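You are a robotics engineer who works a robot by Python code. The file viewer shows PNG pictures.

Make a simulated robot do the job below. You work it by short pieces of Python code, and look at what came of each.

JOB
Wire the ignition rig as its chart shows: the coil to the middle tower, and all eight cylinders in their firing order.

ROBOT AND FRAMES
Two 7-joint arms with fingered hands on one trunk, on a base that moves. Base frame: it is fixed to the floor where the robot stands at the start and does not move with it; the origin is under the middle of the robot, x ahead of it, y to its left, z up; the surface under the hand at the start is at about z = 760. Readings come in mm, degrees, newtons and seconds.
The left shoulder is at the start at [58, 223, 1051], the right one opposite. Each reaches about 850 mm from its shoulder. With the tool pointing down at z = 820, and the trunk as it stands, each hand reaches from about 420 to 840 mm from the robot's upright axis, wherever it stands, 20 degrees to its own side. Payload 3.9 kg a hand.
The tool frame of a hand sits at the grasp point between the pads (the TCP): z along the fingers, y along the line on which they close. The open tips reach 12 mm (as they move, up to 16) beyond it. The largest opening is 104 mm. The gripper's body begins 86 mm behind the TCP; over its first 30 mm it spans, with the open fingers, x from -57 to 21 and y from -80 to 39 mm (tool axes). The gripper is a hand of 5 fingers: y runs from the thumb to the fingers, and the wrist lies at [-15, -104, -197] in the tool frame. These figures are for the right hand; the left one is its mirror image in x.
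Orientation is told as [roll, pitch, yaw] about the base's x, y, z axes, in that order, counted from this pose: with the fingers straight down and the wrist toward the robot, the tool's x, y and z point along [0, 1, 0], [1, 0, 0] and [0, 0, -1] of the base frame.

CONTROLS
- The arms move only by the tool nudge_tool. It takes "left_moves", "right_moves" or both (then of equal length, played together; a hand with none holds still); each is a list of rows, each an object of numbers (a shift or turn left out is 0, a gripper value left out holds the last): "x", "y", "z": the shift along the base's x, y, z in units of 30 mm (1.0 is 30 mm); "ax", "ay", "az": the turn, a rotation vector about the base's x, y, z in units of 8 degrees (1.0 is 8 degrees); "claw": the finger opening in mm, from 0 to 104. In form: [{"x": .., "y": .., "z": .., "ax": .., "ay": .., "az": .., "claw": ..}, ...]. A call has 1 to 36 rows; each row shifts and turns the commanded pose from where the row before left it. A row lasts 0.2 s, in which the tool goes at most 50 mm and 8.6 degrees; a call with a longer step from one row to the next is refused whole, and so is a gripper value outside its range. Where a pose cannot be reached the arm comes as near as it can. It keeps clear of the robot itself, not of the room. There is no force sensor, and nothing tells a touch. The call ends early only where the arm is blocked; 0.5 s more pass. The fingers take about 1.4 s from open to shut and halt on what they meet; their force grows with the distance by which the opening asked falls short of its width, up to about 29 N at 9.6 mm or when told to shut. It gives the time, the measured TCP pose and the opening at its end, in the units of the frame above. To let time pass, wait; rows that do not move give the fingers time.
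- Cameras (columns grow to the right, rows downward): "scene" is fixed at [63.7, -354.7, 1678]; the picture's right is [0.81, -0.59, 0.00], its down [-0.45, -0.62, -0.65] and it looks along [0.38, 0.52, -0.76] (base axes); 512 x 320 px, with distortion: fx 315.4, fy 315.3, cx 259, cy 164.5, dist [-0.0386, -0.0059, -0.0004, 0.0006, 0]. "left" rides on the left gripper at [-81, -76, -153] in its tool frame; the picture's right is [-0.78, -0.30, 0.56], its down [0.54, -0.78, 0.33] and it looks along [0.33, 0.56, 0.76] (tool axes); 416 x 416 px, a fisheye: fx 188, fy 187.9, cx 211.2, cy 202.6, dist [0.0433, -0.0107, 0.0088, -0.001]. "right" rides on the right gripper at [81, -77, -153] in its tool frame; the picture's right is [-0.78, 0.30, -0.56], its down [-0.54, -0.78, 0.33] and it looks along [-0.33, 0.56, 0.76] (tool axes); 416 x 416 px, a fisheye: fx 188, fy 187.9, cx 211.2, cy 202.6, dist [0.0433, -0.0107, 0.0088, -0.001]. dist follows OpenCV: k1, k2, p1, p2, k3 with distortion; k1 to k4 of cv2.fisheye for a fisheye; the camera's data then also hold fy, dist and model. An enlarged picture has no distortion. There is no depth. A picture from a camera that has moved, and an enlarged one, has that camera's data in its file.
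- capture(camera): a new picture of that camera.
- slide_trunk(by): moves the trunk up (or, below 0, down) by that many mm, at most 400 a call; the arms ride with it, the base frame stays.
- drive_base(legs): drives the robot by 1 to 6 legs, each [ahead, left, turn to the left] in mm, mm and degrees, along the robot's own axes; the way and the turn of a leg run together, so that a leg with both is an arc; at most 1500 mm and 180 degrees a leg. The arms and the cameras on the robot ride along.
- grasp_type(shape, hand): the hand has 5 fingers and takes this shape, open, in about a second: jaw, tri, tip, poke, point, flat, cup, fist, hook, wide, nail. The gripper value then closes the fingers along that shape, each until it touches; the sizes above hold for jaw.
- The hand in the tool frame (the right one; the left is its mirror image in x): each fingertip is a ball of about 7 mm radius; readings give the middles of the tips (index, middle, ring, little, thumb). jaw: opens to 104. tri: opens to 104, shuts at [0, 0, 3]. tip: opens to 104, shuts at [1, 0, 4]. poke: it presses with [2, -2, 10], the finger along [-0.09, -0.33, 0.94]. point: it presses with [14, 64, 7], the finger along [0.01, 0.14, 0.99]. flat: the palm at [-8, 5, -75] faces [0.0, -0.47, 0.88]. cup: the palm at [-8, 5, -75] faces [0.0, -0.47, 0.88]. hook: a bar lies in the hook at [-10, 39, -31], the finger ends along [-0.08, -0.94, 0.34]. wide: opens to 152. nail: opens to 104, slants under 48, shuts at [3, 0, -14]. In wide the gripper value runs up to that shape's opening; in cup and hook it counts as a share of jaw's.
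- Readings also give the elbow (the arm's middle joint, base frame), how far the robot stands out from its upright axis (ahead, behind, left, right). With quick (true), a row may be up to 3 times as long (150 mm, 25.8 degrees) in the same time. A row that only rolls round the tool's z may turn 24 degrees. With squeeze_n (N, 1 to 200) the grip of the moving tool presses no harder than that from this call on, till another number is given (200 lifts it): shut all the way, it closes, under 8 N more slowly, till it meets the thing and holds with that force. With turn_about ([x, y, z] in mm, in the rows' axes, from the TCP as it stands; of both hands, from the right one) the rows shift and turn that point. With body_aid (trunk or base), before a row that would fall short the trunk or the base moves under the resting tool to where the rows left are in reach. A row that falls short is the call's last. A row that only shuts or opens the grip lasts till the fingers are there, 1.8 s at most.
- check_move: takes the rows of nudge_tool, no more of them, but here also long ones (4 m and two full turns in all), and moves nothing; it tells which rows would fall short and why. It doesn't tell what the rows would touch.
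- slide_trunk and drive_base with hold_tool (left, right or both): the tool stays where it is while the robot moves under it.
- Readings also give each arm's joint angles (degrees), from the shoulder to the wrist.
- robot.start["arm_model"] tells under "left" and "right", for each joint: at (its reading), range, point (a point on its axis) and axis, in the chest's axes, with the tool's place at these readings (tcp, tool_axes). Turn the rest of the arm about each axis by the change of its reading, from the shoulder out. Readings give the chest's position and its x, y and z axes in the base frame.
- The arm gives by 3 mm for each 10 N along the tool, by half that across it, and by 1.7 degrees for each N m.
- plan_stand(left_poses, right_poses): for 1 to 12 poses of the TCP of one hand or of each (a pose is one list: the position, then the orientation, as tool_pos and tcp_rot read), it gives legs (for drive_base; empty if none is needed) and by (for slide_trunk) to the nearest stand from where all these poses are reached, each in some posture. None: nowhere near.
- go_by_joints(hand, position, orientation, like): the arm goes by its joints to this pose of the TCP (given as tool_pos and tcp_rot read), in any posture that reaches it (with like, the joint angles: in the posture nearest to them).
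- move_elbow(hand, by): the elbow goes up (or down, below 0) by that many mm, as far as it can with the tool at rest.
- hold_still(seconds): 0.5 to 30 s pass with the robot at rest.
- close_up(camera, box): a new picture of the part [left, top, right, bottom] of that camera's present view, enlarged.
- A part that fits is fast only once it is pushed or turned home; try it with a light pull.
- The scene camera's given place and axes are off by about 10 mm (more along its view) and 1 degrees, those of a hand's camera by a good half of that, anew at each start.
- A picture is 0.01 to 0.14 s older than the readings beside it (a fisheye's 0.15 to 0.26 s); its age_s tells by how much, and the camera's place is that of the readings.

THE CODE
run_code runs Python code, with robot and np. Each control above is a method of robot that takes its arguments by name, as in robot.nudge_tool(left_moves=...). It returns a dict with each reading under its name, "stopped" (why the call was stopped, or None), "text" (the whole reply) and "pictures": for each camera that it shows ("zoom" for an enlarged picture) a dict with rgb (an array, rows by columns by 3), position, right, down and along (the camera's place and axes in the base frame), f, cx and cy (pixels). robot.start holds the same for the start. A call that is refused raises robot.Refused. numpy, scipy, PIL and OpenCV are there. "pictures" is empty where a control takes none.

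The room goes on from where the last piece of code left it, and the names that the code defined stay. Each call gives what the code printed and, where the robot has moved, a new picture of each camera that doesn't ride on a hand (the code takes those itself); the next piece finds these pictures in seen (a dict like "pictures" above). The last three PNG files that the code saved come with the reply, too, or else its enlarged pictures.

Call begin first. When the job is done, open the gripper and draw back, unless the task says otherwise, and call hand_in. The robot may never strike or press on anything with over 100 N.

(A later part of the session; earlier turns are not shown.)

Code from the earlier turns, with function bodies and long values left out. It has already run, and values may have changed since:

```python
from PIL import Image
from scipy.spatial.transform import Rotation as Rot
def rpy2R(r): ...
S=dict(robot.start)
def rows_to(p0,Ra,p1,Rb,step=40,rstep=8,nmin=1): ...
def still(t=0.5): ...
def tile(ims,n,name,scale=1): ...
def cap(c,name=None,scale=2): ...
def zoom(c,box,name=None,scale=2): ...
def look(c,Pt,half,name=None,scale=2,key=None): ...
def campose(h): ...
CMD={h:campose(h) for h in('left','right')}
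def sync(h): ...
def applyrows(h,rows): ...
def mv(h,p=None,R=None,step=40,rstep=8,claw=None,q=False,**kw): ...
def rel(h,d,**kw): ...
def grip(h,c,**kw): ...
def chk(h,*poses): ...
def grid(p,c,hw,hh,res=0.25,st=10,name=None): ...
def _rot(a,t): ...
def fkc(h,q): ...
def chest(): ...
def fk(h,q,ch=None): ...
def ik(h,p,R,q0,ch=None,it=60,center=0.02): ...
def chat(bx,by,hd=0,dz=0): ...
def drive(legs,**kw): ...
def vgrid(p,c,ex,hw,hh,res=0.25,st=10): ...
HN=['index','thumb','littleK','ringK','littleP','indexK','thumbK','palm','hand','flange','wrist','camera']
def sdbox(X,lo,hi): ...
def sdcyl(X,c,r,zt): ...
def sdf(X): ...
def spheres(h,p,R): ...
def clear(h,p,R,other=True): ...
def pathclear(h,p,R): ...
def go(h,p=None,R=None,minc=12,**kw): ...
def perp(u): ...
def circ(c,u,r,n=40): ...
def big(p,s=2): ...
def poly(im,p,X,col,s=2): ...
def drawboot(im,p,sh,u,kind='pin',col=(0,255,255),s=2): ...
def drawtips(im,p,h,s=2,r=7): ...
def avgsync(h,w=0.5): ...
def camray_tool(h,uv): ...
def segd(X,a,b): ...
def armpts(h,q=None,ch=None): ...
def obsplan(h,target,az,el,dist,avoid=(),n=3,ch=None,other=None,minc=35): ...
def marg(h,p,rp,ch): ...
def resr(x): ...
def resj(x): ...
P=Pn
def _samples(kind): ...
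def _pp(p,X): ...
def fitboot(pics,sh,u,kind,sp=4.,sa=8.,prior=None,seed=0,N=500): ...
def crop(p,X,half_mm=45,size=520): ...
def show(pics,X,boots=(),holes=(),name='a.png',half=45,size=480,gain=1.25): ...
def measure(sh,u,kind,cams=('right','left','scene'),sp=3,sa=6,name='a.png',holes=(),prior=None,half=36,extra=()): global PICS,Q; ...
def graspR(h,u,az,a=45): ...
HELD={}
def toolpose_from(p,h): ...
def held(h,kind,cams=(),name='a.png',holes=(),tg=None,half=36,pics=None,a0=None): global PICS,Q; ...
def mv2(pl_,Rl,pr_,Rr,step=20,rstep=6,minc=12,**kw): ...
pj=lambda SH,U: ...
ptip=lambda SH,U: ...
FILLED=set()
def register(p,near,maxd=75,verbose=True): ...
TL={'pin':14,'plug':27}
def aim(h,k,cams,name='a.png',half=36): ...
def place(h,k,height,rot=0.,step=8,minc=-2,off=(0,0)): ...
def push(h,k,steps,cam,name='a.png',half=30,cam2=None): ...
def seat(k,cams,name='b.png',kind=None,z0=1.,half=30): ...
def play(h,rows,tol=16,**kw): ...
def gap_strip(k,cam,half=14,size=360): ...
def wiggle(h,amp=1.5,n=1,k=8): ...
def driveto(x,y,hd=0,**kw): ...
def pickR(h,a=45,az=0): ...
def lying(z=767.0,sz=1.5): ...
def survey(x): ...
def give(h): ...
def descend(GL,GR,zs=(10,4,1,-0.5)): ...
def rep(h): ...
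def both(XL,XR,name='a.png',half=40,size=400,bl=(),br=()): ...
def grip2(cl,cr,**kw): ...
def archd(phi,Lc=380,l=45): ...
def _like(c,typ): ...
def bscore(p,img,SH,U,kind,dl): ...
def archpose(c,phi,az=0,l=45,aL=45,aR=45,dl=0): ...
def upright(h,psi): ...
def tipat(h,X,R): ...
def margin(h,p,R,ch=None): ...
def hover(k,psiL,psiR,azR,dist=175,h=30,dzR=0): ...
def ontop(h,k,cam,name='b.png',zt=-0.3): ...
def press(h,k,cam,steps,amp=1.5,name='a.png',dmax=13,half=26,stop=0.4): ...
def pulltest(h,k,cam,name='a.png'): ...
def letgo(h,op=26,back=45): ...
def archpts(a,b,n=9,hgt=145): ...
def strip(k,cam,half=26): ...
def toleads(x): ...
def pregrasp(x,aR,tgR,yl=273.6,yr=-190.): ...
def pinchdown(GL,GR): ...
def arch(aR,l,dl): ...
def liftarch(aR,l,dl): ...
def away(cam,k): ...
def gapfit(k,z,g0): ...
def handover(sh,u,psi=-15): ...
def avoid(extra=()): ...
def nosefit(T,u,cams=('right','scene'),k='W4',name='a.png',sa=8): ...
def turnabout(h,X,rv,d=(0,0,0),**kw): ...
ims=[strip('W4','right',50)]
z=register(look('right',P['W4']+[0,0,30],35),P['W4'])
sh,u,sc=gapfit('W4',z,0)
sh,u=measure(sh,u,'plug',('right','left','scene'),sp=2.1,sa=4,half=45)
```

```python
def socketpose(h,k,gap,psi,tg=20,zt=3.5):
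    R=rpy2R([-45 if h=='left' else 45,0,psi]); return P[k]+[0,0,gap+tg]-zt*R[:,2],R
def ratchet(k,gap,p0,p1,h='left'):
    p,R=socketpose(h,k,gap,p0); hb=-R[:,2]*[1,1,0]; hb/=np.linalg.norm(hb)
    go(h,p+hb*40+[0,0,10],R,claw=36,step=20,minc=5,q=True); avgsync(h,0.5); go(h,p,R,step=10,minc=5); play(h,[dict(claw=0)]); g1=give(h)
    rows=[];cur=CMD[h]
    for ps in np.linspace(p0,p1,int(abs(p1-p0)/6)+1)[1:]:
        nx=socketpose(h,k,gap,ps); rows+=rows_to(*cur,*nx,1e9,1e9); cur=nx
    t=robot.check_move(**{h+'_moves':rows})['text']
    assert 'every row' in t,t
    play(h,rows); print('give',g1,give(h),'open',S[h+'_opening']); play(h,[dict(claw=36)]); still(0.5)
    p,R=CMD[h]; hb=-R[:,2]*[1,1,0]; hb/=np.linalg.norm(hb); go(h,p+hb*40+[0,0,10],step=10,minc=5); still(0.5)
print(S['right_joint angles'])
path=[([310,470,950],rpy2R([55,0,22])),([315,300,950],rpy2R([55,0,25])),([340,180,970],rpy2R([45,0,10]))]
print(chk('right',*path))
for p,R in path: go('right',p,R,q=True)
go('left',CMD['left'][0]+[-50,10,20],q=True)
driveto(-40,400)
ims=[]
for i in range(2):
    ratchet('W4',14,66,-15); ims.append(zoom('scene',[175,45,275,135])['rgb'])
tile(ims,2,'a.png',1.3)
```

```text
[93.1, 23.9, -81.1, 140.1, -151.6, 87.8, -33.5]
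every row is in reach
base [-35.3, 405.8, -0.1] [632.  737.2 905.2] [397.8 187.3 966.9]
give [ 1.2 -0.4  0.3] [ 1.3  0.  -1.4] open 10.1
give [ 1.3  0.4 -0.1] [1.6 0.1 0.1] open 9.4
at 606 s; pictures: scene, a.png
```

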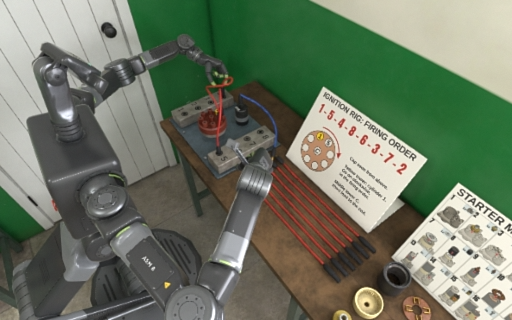

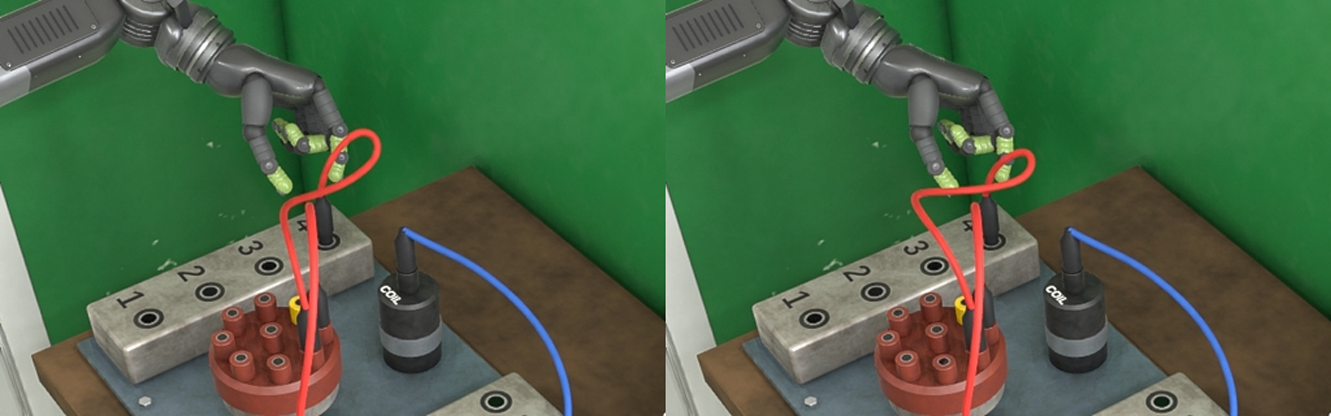

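```python
go('left',[560,760,930],rpy2R([-45,0,20]),q=True); still(1)
X=np.array([570,610,920.]); Q=show([look('left',X,95),look('right',X,45),look('scene',X,42)],X,half=140,size=560)
```

```text
at 609 s; pictures: scene, a.png
```

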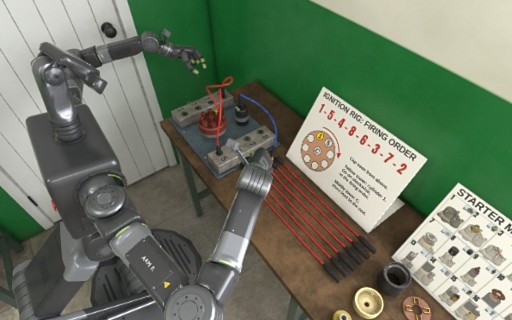

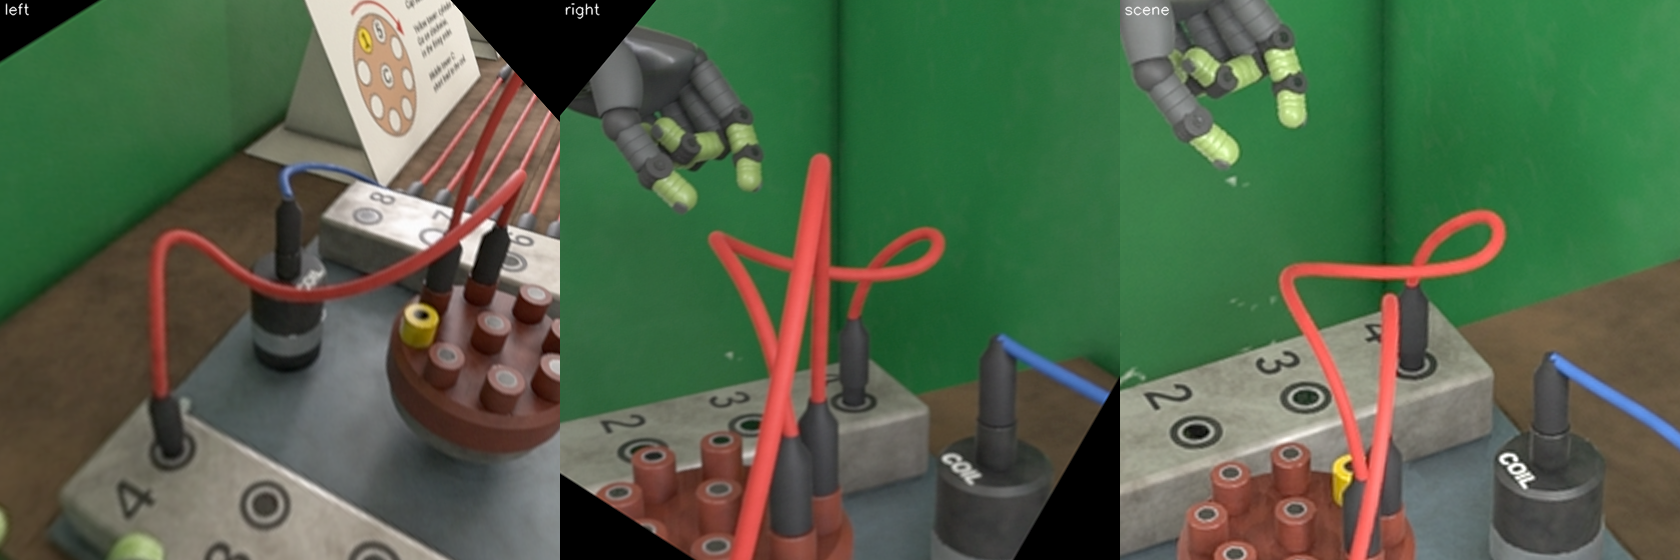

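```python
ims=[]
for i in range(3):
    ratchet('W4',14,62,-18); ims.append(zoom('scene',[175,45,275,135])['rgb'])
tile(ims,3,'a.png',1.0)
```

```text
give [0.6 0.1 0.1] [ 0.  -0.6 -0.7] open 12.6
give [-0.9  0.6 -0. ] [0.2 2.2 0.8] open 12.2
give [-0.3 -0.9  0.8] [-1.   0.9  0.5] open 9.7
at 646 s; pictures: scene, a.png
```

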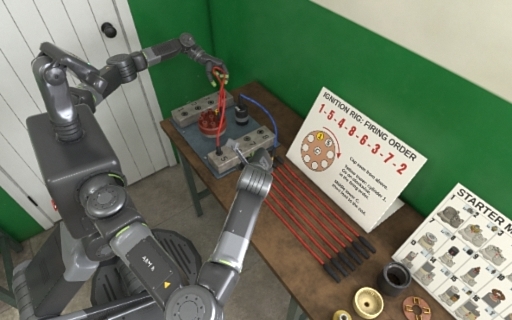

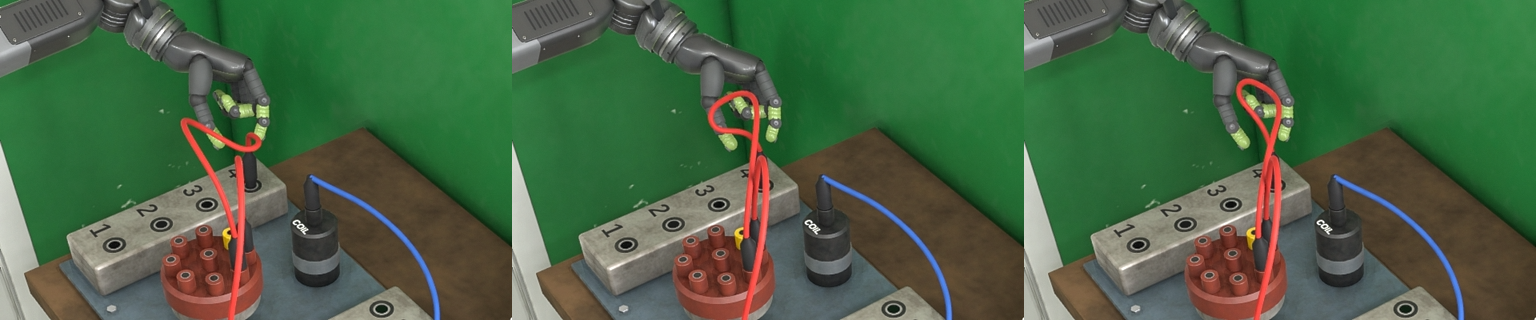

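```python
ratchet('W4',14,62,-18); zoom('scene',[175,45,275,135],'b.png',1.0)
go('right',[520,200,930],rpy2R([55,0,5]),q=True)
def regrip(h,k,gap,psi,tg=21):
    p,R=socketpose(h,k,gap,psi,tg); hb=-R[:,2]*[1,1,0]; hb/=np.linalg.norm(hb)
    go(h,p+hb*40+[0,0,10],R,claw=36,step=20,minc=5,q=True); avgsync(h,0.5); go(h,p,R,step=10,minc=3); grip(h,0)
    kind='plug' if k[0]=='W' else 'pin'; HELD[h]=dict(ut=R.T@[0,0,-1.],st=R.T@(P[k]+[0,0,gap]-p),a=45,tg=tg,kind=kind)
regrip('left','W4',14,20)
press('left','W4','right',[0,6,6,5,4,3],half=34,dmax=10)
```

```text
give [-0.2 -0.  -0.1] [-0.6  1.  -0.3] open 11.3
left open 8.5 [[-0.3, 12.4, 3.9], [9.2, -4.1, -53.5], [0.1, -15.0, 2.2]]
  cmd tip -13.0 give [ 0.   1.1 -0.3] gap 11.8 tilt [ 2.4 -1.2] 15.2 open 8.1
  cmd tip -19.0 give [1.2 0.4 2.6] gap 9.2 tilt [ 1.1 -0.6] 15.0 open 8.3
  cmd tip -25.0 give [ 0.6 -0.7  6.5] gap 7.9 tilt [ 0.2 -0.2] 15.2 open 8.7
  cmd tip -30.0 give [ 1.2 -0.7  6.6] gap 2.4 tilt [-0.3  0.4] 13.9 open 8.6
  cmd tip -34.0 give [ 1.4 -0.3  6. ] gap -0.6 tilt [0.6 1.2] 11.4 open 8.7
at 681 s; pictures: scene, b.png, a.png
```

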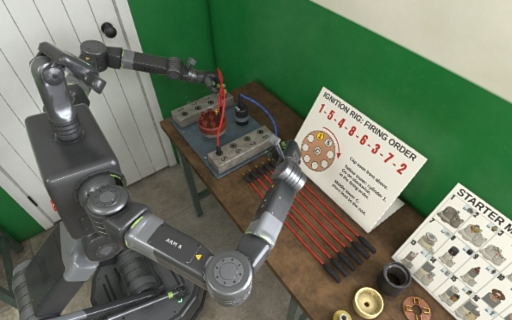

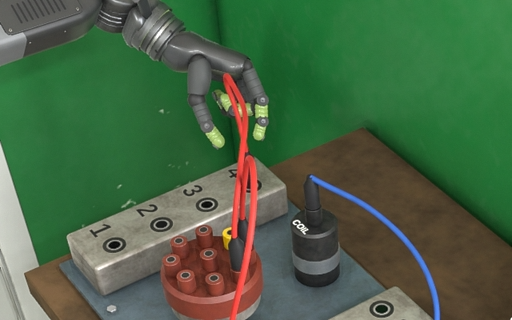

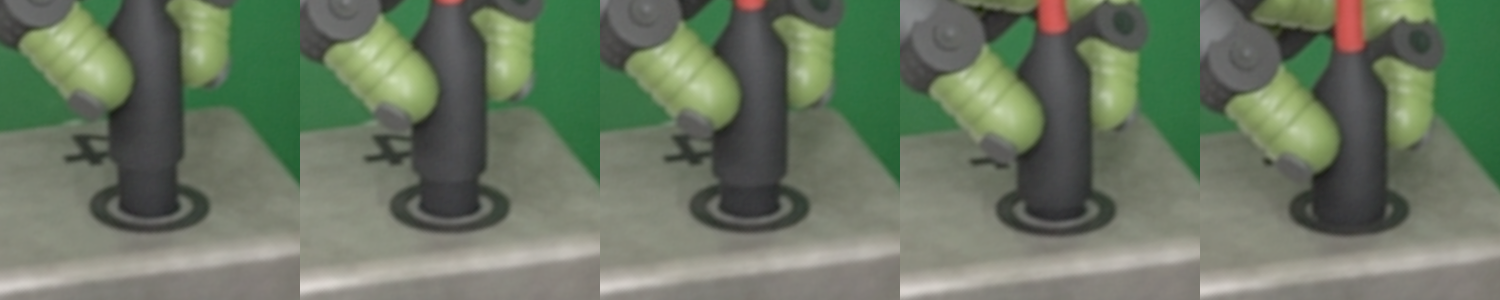

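```python
def finish(h,k,cam,extra=2.5,half=30,op=26):
    press(h,k,cam,[extra],amp=0,name='a.png',half=half); a=np.array(Image.open('a.png'))
    g=give(h); press(h,k,cam,[-(g[2]+0.5),-3.5,2.5],amp=0,name='a.png',stop=-9,half=half); b=np.array(Image.open('a.png'))
    FILLED.add(k); letgo(h,op); still(0.5)
    Image.fromarray(np.hstack([a,b,strip(k,cam,half)])).save('a.png')
finish('left','W4','right')
go('left',[470,740,980],rpy2R([-45,0,15]),q=True); still(1)
X=np.array([520,540,920.]); Q=show([look('left',X,110),look('right',X,75),look('scene',X,55)],X,half=180,size=520,name='b.png')
```

```text
cmd tip -36.5 give [ 1.2 -0.3  8.4] gap -0.6 tilt [0.7 1.2] 11.2 open 8.7
  cmd tip -27.6 give [ 1.5 -0.3  0.6] gap -0.7 tilt [0.9 1.8] 12.2 open 9.1
  cmd tip -24.1 give [ 0.7 -1.  -1.5] gap 1.0 tilt [ 1.3 -0.7] 10.1 open 9.0
  cmd tip -26.6 give [ 1.2 -0.4  0. ] gap -0.1 tilt [ 1. -1.] 9.9 open 9.1
left open 29.3 [[0.5, 21.2, 5.0], [7.7, -4.3, -48.9], [0.1, -20.9, 3.4]]
at 691 s; pictures: scene, a.png, b.png
```

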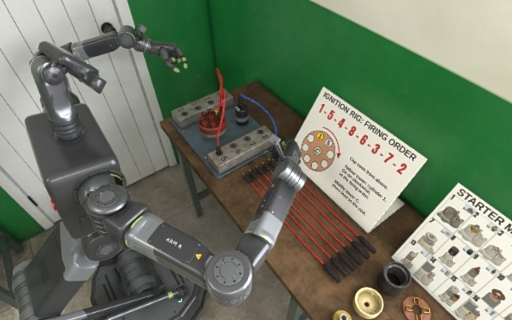

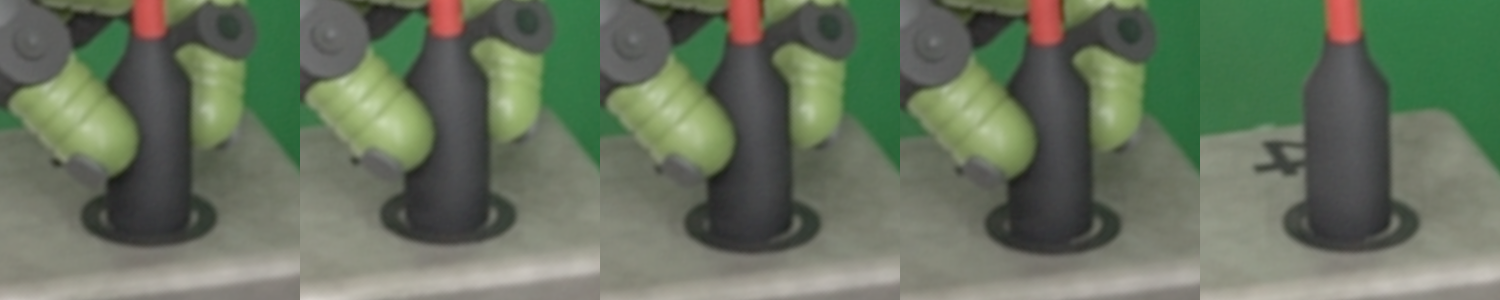

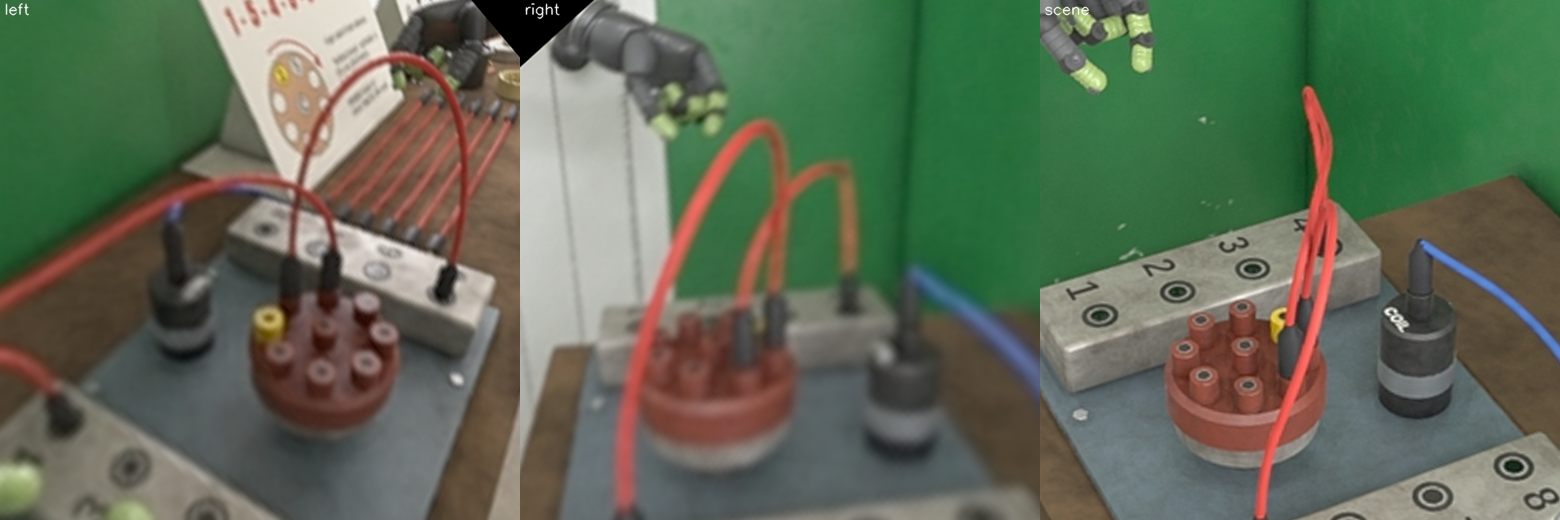

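```python
def mkarch(a,b,hgt=147):
    a=np.array(a,float)+[0,0,42];b=np.array(b,float)+[0,0,42]; t=np.linspace(0,np.pi,31)[:,None]
    s=t/np.pi; w=(1-np.cos(t))/2*0.6+0.4*(s-np.sin(2*t)/(2*np.pi))
    return a+(b-a)*w+np.array([0,0,1.])*hgt*np.sin(t)
AP={'T2':mkarch(P['T2'],P['W5']),'T3':mkarch(P['T3'],P['W4'],135)}
def avoid(extra=()): return [(x,6) for v in AP.values() for x in v[::2]]+[(P[k]+[0,0,z],10) for k in FILLED for z in(10,32)]+list(extra)
def archclear(h,p,R):
    X,r=spheres(h,np.array(p,float),R); out=[]
    for k,A in list(AP.items())+[('boot'+k,P[k]+np.array([[0,0,z] for z in(6,16,26)])) for k in FILLED]:
        d=np.linalg.norm(X[:,None]-A[None],axis=2)-r[:,None]-(8.5 if k[0]=='b' else 3); i=np.unravel_index(d.argmin(),d.shape)[0]; out.append((round(d.min()),HN[i],k))
    return sorted(out)
def archpath(h,p,R):
    p0,Ra=CMD[h]; rv=Rot.from_matrix(R@Ra.T).as_rotvec()
    return min(archclear(h,p0+(np.array(p)-p0)*t,Rot.from_rotvec(rv*t).as_matrix()@Ra)[0] for t in np.linspace(0.05,1,20))
_go,_mv2,_driveto=go,mv2,driveto
def go(h,p=None,R=None,mina=-3,**kw):
    c=archpath(h,CMD[h][0] if p is None else p,CMD[h][1] if R is None else R)
    if c[0]<mina: raise Exception('arch clearance %s %s'%(h,c))
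    return _go(h,p,R,**kw)
def mv2(pl_,Rl,pr_,Rr,mina=-3,**kw):
    for h,p,R in(('left',pl_,Rl),('right',pr_,Rr)):
        c=archpath(h,CMD[h][0] if p is None else p,CMD[h][1] if R is None else R)
        if c[0]<mina: raise Exception('arch clearance %s %s'%(h,c))
    return _mv2(pl_,Rl,pr_,Rr,**kw)
def driveto(x,y,hd=0,mina=12,**kw):
    bx,by,_=S['robot x, y, heading']; d=np.array([x-bx,y-by,0])
    for h in('left','right'):
        if kw.get('hold_tool') in(h,'both'): continue
        c=min(archpath(h,CMD[h][0]+d,CMD[h][1]),pathclear(h,CMD[h][0]+d,CMD[h][1]) if False else (99,))
        c2=min(clear(h,CMD[h][0]+d*t,CMD[h][1],other=False)[0] for t in np.linspace(0,1,12))
        if c[0]<mina or c2[0]<15: raise Exception('drive clearance %s %s %s'%(h,c,c2))
    return _driveto(x,y,hd,**kw)
def survey(x):
    mv2([x+15,300,935],rpy2R([5,5,10]),[x+15,-235,930],rpy2R([0,5,-10]),step=40,rstep=8); still()
    return look('left',[x,270,768],35),look('right',[x,-180,768],35)
def toleads(x):
    bx,by,_=S['robot x, y, heading']
    mv2([bx+490,by+290,1110],rpy2R([-15,0,10]),[bx+490,by-250,1020],rpy2R([15,0,-10]),step=35,rstep=8)
    driveto(min(x-500,-20),30)
    mv2([x+15,270,1040],rpy2R([0,5,10]),None,None,step=35)
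go('left',[440,740,1100],q=True)
toleads(450.3); GL,GR=pregrasp(451,25,-13); GL,GR=pinchdown(GL,GR)
```

```text
base [-47.1, 19.7, 0.6] [ 440.7  320.1 1110.4] [ 448.6 -221.2 1018.9]
[451.1 272.3 768. ] [0.02, 1.0, 0.004] [38.6]
[ 450.1 -190.   768.1] [0.007, -1.0, 0.016] [36.9]
12 [-0.7  0.6 -0.4] [ 0.5 -0.4  0.9] [-0.2, 19.2, 3.5] [0.5, 18.2, 4.3]
6 [-0.8  0.8  0.8] [-0.7 -0.4  0.6] [0.4, 17.9, 4.4] [0.5, 18.2, 4.3]
5 [-1.3 -0.1 -0. ] [-1.1 -1.1 -0.4] [-0.5, 19.6, 4.3] [0.5, 18.2, 4.3]
2.5 [-0.2  0.1  0.7] [-0.9 -2.1  0.3] [-0.9, 17.7, 3.3] [0.5, 18.2, 4.3]
-1.5 [-0.5  0.1  0.1] [0.2 0.4 2.2] [-0.1, 18.3, 3.9] [0.3, 19.0, 3.2]
at 712 s; pictures: scene, a.png, c.png
```

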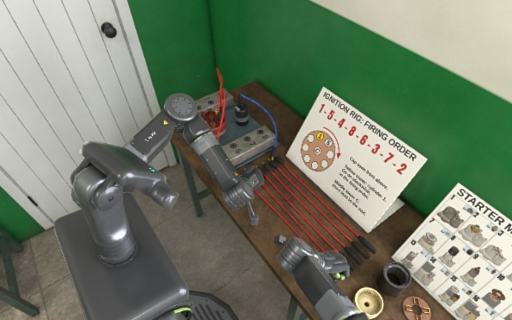

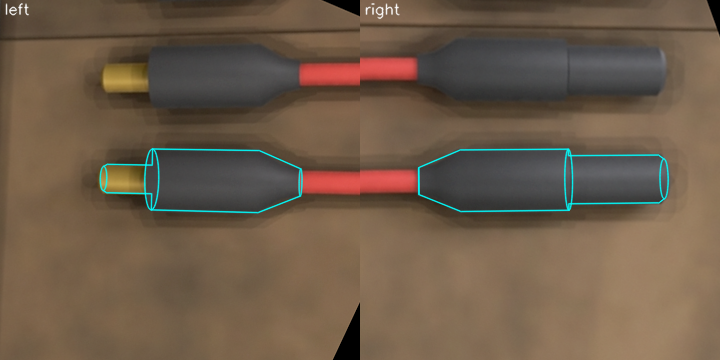

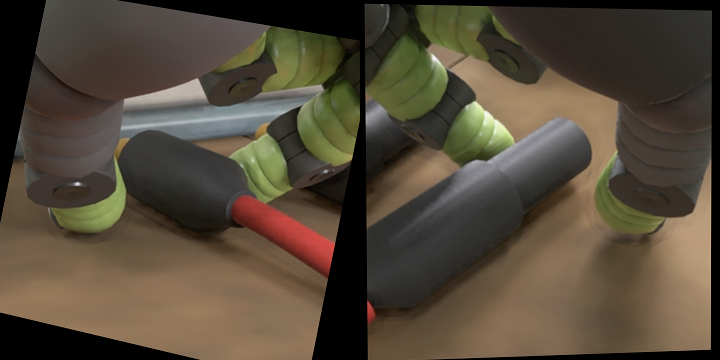

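```python
liftarch(25,77,32)
```

```text
open 7.0 14.2
left held a=49.2 side=-3.2 grip=19.0 axis pt [-3.8 -0.6  5.3] sh [417.2 136.2 981.3] u [-0.057, -0.037, -0.998] [23.4, 35.0]
right held a=26.5 side=-2.5 grip=-14.7 axis pt [-0.9 -1.4  0. ] sh [420.9 -43.2 984.6] u [-0.043, -0.012, -0.999] [38.7, 47.5]
8.4 12.5
at 723 s; pictures: scene, a.png
```

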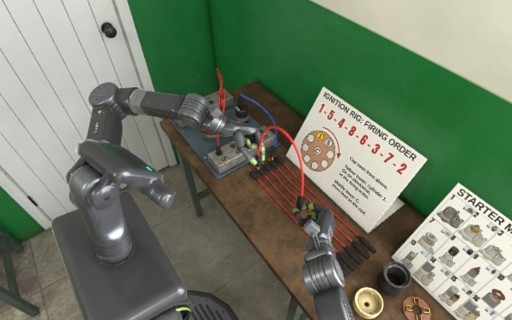

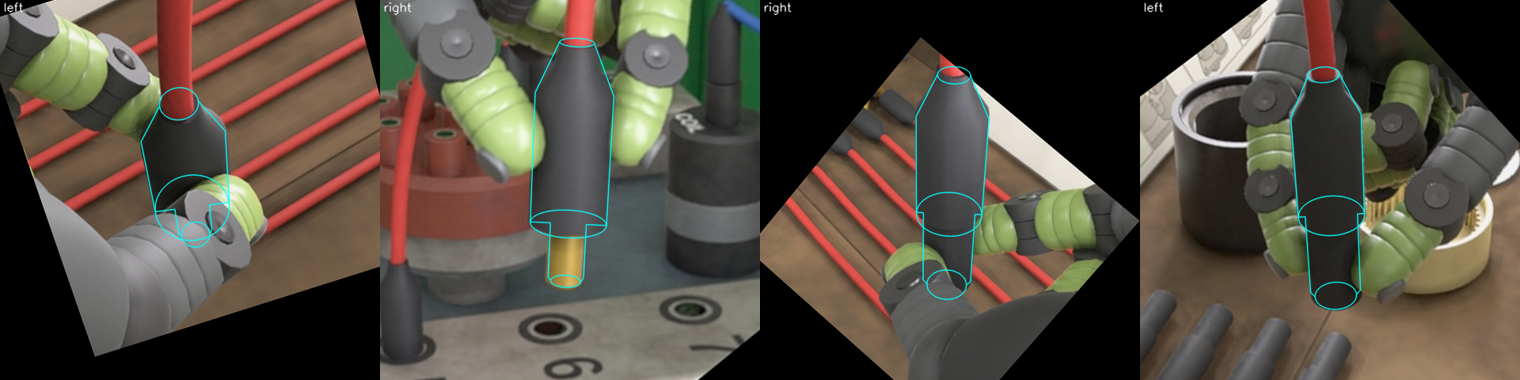

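```python
mv2(CMD['left'][0]+[15,0,125],None,CMD['right'][0]+[15,0,125],None,step=20)
driveto(-100,430)
RL=upright('left',20); RR=upright('right',15)
pL=tipat('left',P['T1']+[0,0,18],RL); pR=np.array([335,462,900.]); off=np.array([-28,22,0])
mv2(pL+off+[0,0,195],RL,pR+[0,-10,190],RR,step=15,rstep=4)
mv2(pL+off+[0,0,10],RL,pR+[-5,0,10],RR,step=15); still(0.5); zoom('scene',[150,50,290,180],'b.png',1.2)
mv2(pL,RL,pR,RR,step=8); still(0.5); avgsync('left'); avgsync('right')
tip,u=aim('left','T1',['right','scene'],half=48)
```

```text
base [-102.8, 434.7, 0.1] [ 382.3  553.3 1125.5] [ 383.   364.2 1096.5]
  reg right ['T1', 'T8', 'C'] [-1.7  2.   0.4]
  reg scene ['T7', 'T8', 'C'] [-0.1 -0.  -0.1]
left held a=49.8 side=-3.1 grip=17.5 axis pt [-3.4 -2.1  4.8] sh [509.6 543.1 903.1] u [0.001, -0.012, -1.0] [15.1, 33.6, 18.3]
  tip-hole [-0.5 -0.9 18.7] tilt [ 0.  -0.7]
at 736 s; pictures: scene, b.png, a.png
```

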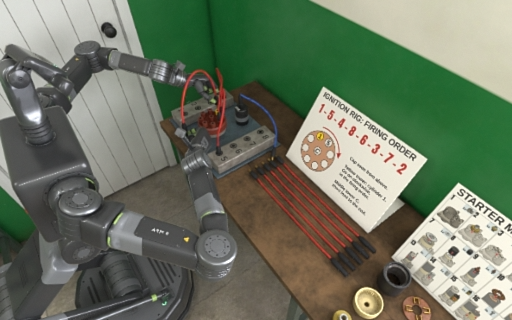

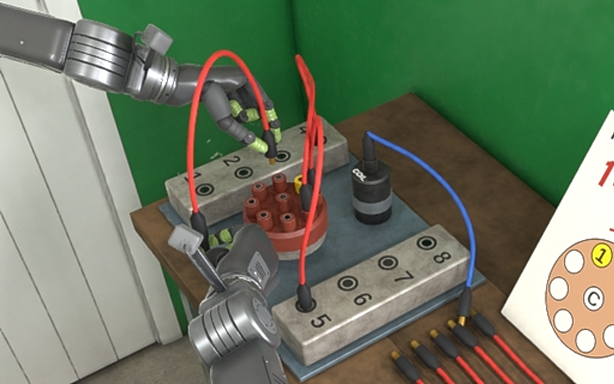

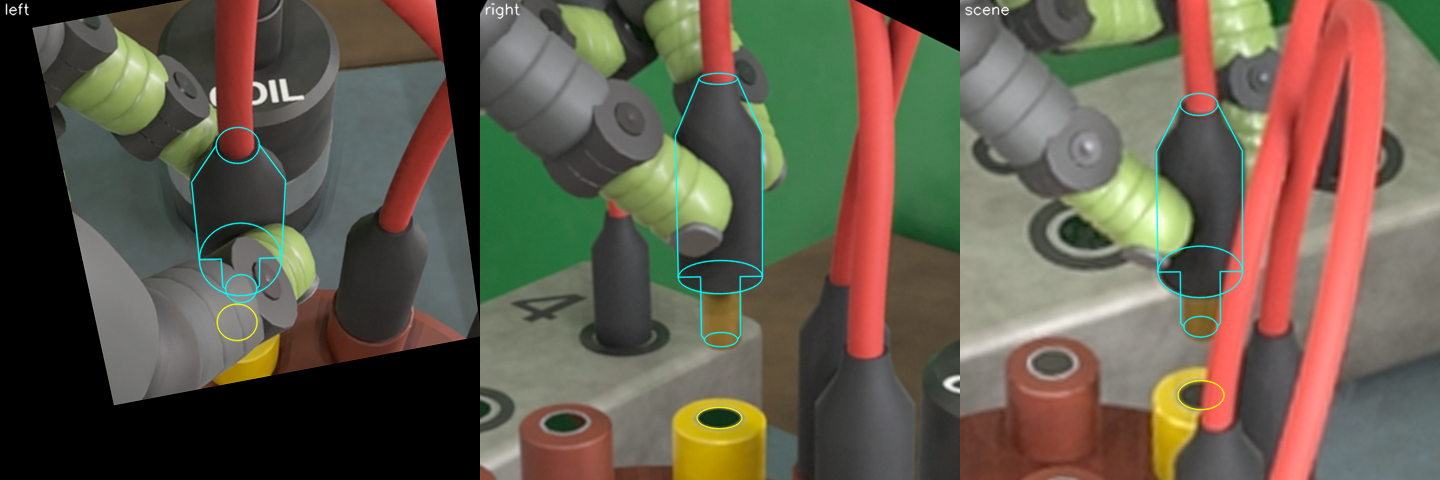

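```python
place('left','T1',4,rot=0.7); tip,u=aim('left','T1',['right','scene'],name='b.png')
place('left','T1',3,off=0.5*away('right','T1')[:2]); press('left','T1','right',[0,5,3],amp=0,dmax=4,stop=-9)
```

```text
reg right ['T1', 'T7', 'T8', 'C'] [-1.5  1.7  0.2]
  reg scene ['T7', 'T8', 'C'] [-0.1 -0.  -0.1]
left held a=50.4 side=-3.9 grip=17.9 axis pt [-3.3 -2.   4.6] sh [509.5 543.8 888.4] u [-0.005, -0.018, -1.0] [13.1, 36.2, 17.6]
  tip-hole [-0.7 -0.3  4. ] tilt [-0.3 -1. ]
  cmd tip 3.0 give [-0.8  0.8  0.9] gap 17.7 tilt [ 0.4 -0.2] 29.3 open 8.4
  cmd tip -2.0 give [-1.2  0.3  2.2] gap 13.3 tilt [ 1.1 -0.7] 30.1 open 8.4
  cmd tip -5.0 give [-1.1  1.3  2.8] gap 12.0 tilt [ 0.6 -1. ] 28.3 open 8.4
at 741 s; pictures: scene, b.png, a.png
```

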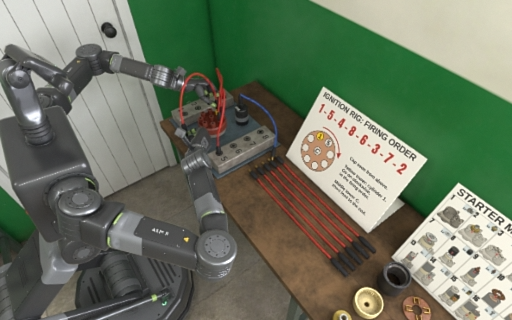

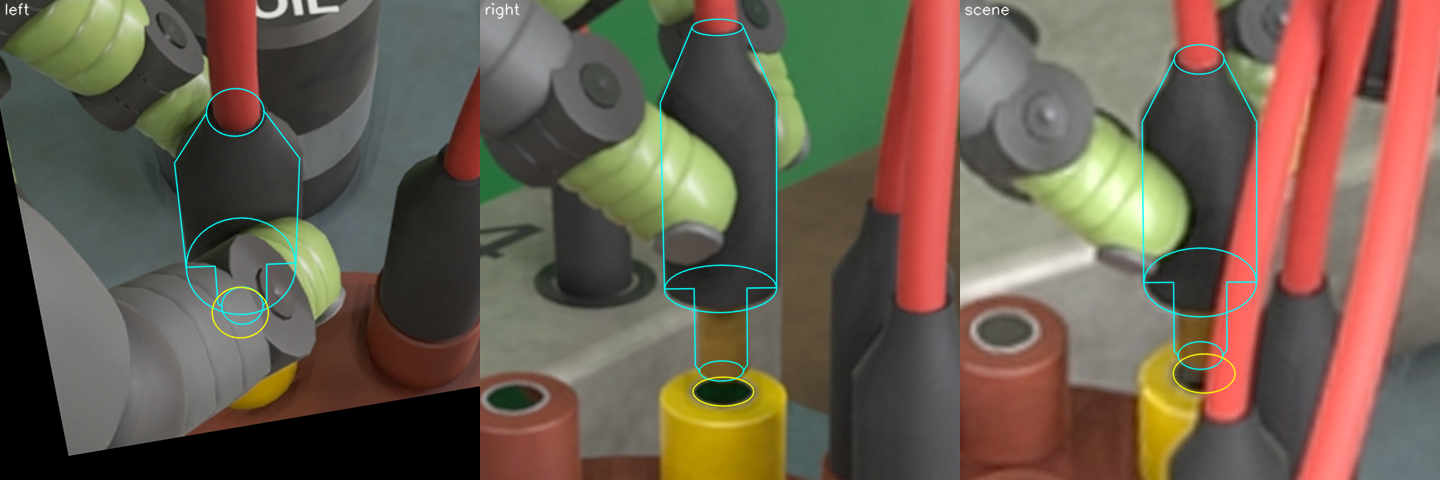

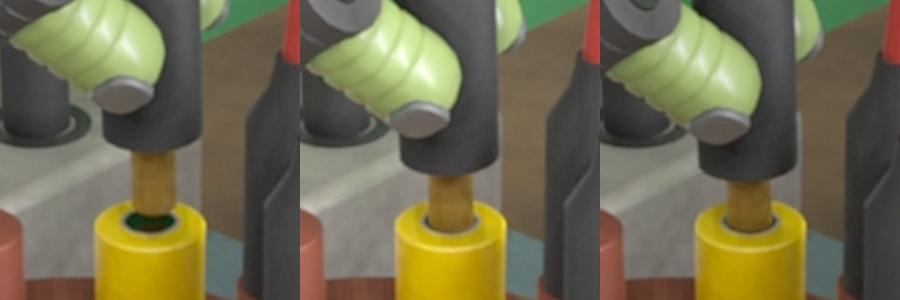

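```python
def press(h,k,cam,steps,amp=1.5,name='a.png',dmax=13,half=26,stop=0.4):
    ims=[]
    for d in steps:
        mv(h,CMD[h][0]+[0,0,-d],step=3,q=True,tol=24)
        if d>0 and amp: wiggle(h,amp)
        still(0.5); z=register(look(cam,P[k]+[0,0,18],27 if cam=='scene' else 35),P[k],verbose=False); sh,u,sc=gapfit(k,z,0); g=give(h); H=HELD[h]; gap=sh[2]-P[k][2]
        print('  cmd tip %.1f'%((CMD[h][0]+CMD[h][1]@(H['st']+TL[H['kind']]*H['ut']))[2]-P[k][2]),'give',g,'gap %.1f'%gap,'tilt',np.degrees(np.arcsin(u[:2])),sc,'open',S[h+'_opening'])
        ims.append(np.clip(255*(crop(z,P[k]+[0,0,14],half,300)['rgb']/255.)**0.7,0,255).astype(np.uint8))
        if g[2]>dmax or (d>0 and gap<stop): break
        if d>0 and g[2]>5 and gap>TL[H['kind']]-1.8: print('  stands on the rim'); break
    tile(ims,min(len(ims),6),name); return gap
gap=press('left','T1','right',[4,5,5,5,3,2],name='b.png')
if gap<0.4: finish('left','T1','right',extra=1,op=24)
```

```text
cmd tip -9.0 give [-0.3 -0.5  5.6] gap 10.9 tilt [-0.2 -1.3] 27.9 open 6.9
  cmd tip -14.0 give [-1.9 -2.9  7.3] gap 6.0 tilt [ 2.4 -0.7] 27.2 open 7.7
  cmd tip -19.0 give [-2.  -2.6  9.1] gap 4.1 tilt [1.9 0. ] 26.3 open 7.4
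  cmd tip -24.0 give [-1.  -2.9 10.7] gap 1.0 tilt [1.2 1. ] 28.5 open 8.0
  cmd tip -27.0 give [-0.8 -2.1 12.1] gap 0.7 tilt [0.6 1.3] 27.9 open 8.0
  cmd tip -29.0 give [-1.3 -2.4 14.2] gap 0.6 tilt [0.3 1.1] 28.2 open 8.0
at 761 s; pictures: scene, b.png
```

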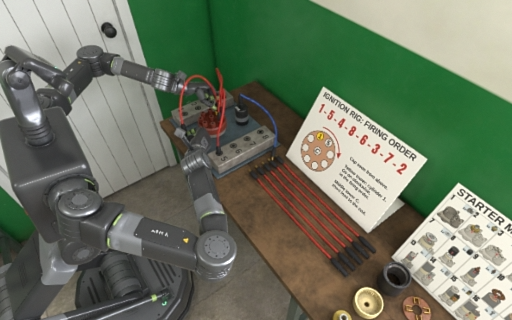

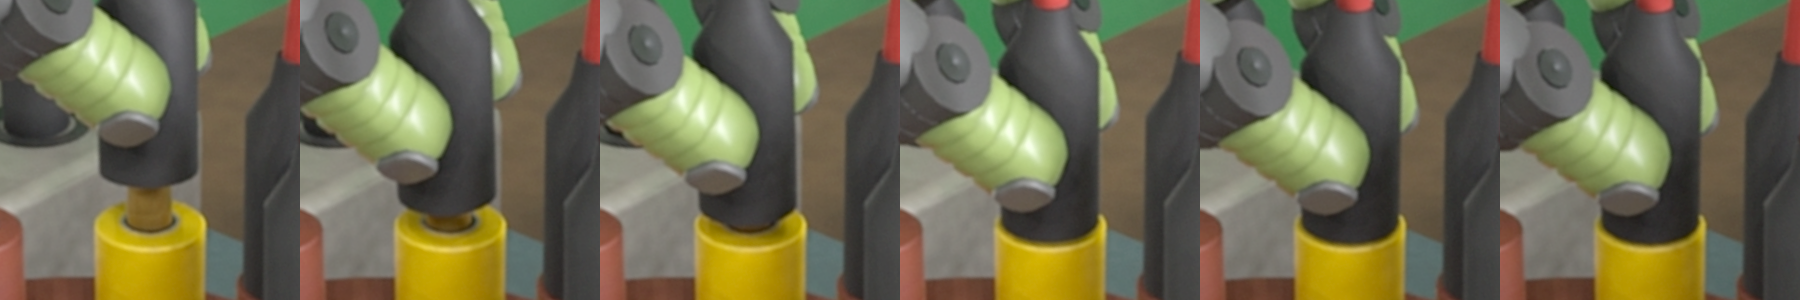

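```python
finish('left','T1','right',extra=0,op=24)
go('left',[400,660,990],rpy2R([-45,0,0]),claw=36,q=True)
go('right',[335,540,945],upright('right',15),step=15); go('left',[350,625,1015],rpy2R([-45,0,-5]),q=True); still(0.5); avgsync('left'); avgsync('right')
zoom('scene',[130,50,270,190],'c.png',1.2)
sh,u=held('right','plug',['left'],a0=25,half=48,name='b.png')
```

```text
cmd tip -29.0 give [-1.3 -2.3 14.2] gap 0.7 tilt [0.4 1.2] 28.1 open 8.0
  cmd tip -14.3 give [-1.7 -2.4  2. ] gap 0.7 tilt [1.9 0.2] 26.7 open 7.4
  cmd tip -10.8 give [-0.8 -2.5 -1.7] gap 0.7 tilt [2.  1.1] 26.3 open 7.4
  cmd tip -13.3 give [-0.8 -2.3  0.5] gap 0.8 tilt [ 1.7 -0. ] 26.9 open 7.4
left open 26.7 [[-0.2, 18.5, 4.6], [9.1, -2.7, -49.9], [-0.7, -20.8, 3.2]]
right held a=28.3 side=-0.5 grip=-14.7 axis pt [0.2 0.8 2.4] sh [335.2 542.  958.4] u [0.027, 0.035, -0.999] [43.1, 27.7]
at 775 s; pictures: scene, a.png, c.png, b.png
```

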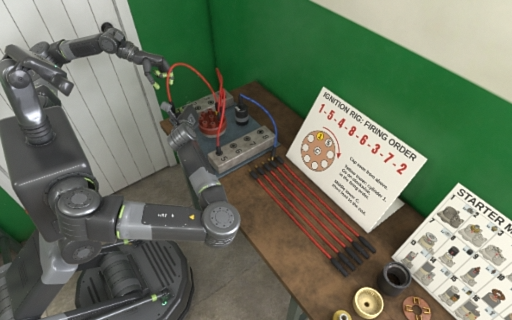

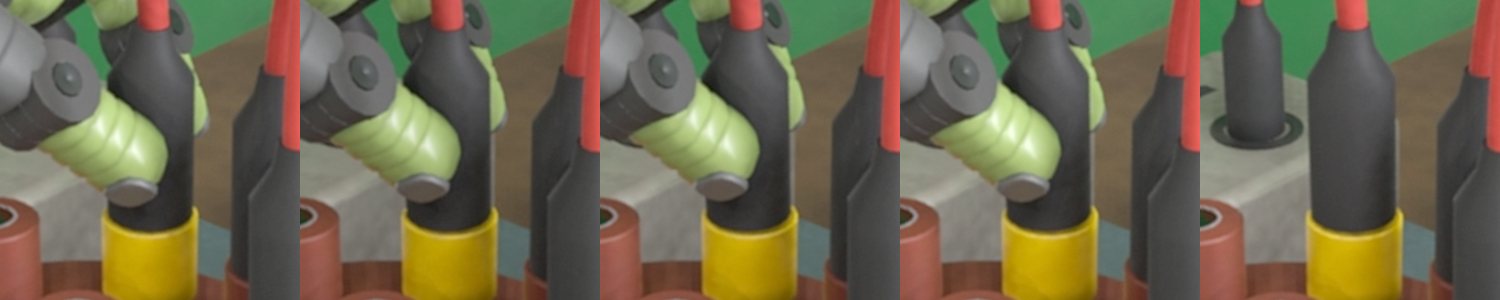

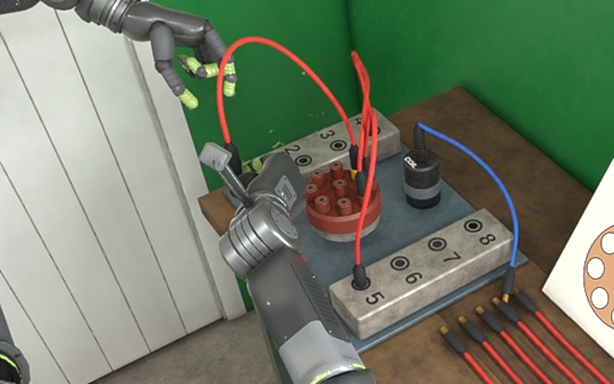

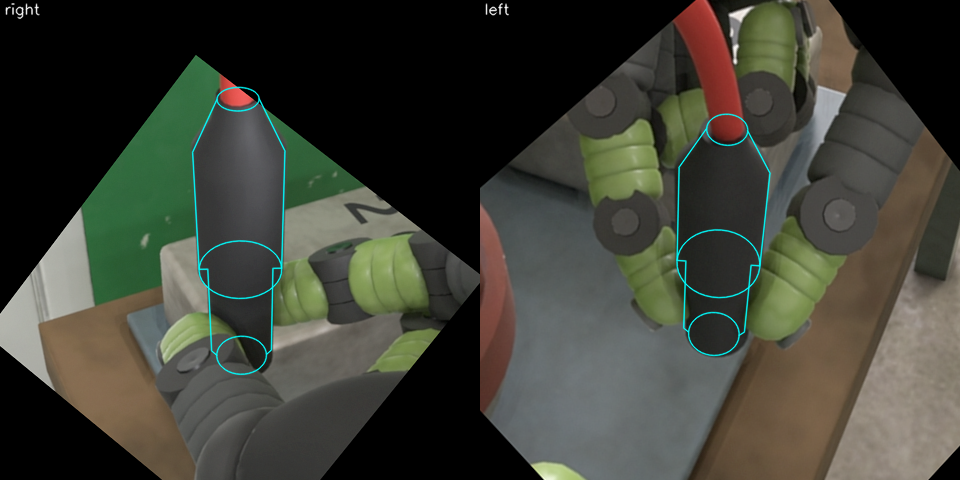

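```python
def take(sh,u,psi=-5,zt=4.0):
    Rg=graspR('left',u,psi); g=sh-21*u; pg=g-Rg@np.array([0,0,zt])
    go('left',pg-Rg[:,2]*35,Rg,step=15,minc=5,claw=36); go('left',pg,step=8,minc=5); still(0.5); print('give',give('left'))
    grip('left',0); still(0.5); print('give',give('left'),give('right'),S['left_opening'])
    HELD['left']=dict(tg=21); return held('left','plug',['right'],a0=45,half=48)
sh,u=take(sh,u)
```

```text
give [ 0.4 -0.   0.7]
left open 14.9 [[-1.3, 12.4, 4.4], [9.3, -3.8, -48.0], [-1.0, -14.2, 1.9]]
give [ 0.5 -0.   0.7] [ 0.  -0.4  0.4] 11.7
left held a=45.6 side=-1.2 grip=22.0 axis pt [-0.2  0.1  2.2] sh [335.2 542.2 959.1] u [0.004, 0.024, -1.0] [19.8, 36.0]
at 780 s; pictures: scene, a.png
```

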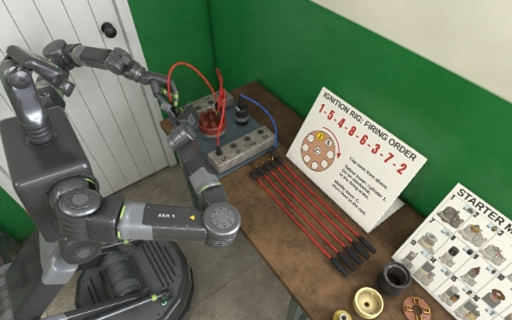

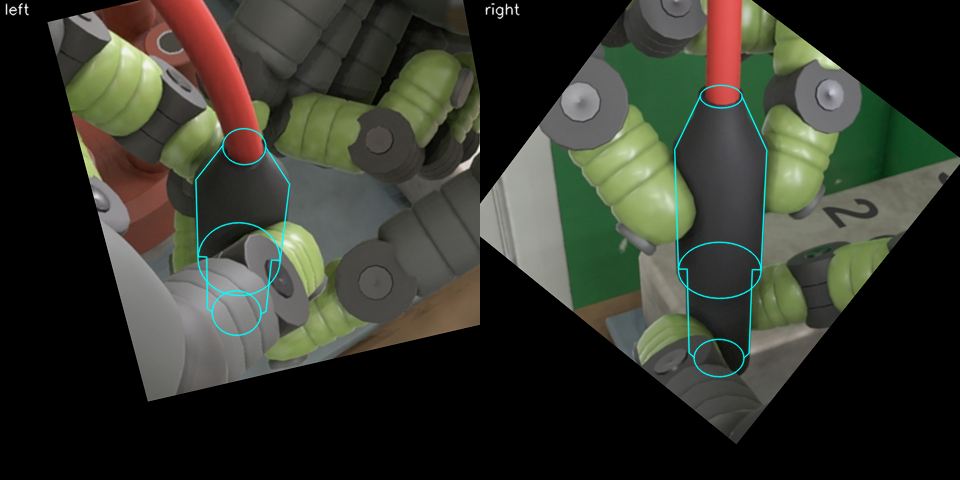

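```python
grip('right',34); go('right',CMD['right'][0]-CMD['right'][1][:,2]*50+[0,0,-15],step=12,minc=0,q=True); go('right',[325,480,905],rpy2R([65,0,18]),q=True); still(0.5)
held('left','plug',['right'],a0=45,half=48,name='c.png')
RL=upright('left',-20); pL=tipat('left',P['W1']+[0,0,20],RL)
go('left',[380,640,930],upright('left',-15),step=12,rstep=4); go('left',pL,RL,step=10,rstep=4); still(0.5); avgsync('left'); print(S['left_opening'])
zoom('scene',[130,50,270,190],'b.png',1.2)
tip,u=aim('left','W1',['right','scene'],half=48)
```

```text
right open 37.1 [[0.5, 24.3, 2.6], [-9.9, -3.8, -48.3], [-0.6, -23.8, 2.4]]
left held a=46.5 side=-1.4 grip=22.7 axis pt [-0.1  1.   2.2] sh [336.  541.7 958.3] u [-0.001, 0.01, -1.0] [18.7, 43.3]
11.6
  reg scene ['W1', 'W2'] [-0.2 -0.  -0.1]
left held a=41.5 side=-2.6 grip=21.9 axis pt [-0.9  2.4  3.2] sh [413.9 667.2 864.6] u [0.005, 0.086, -0.996] [20.0, 34.1, 9.5]
  tip-hole [-1.3  1.5 22.5] tilt [0.3 4.9]
at 792 s; pictures: scene, c.png, b.png, a.png
```

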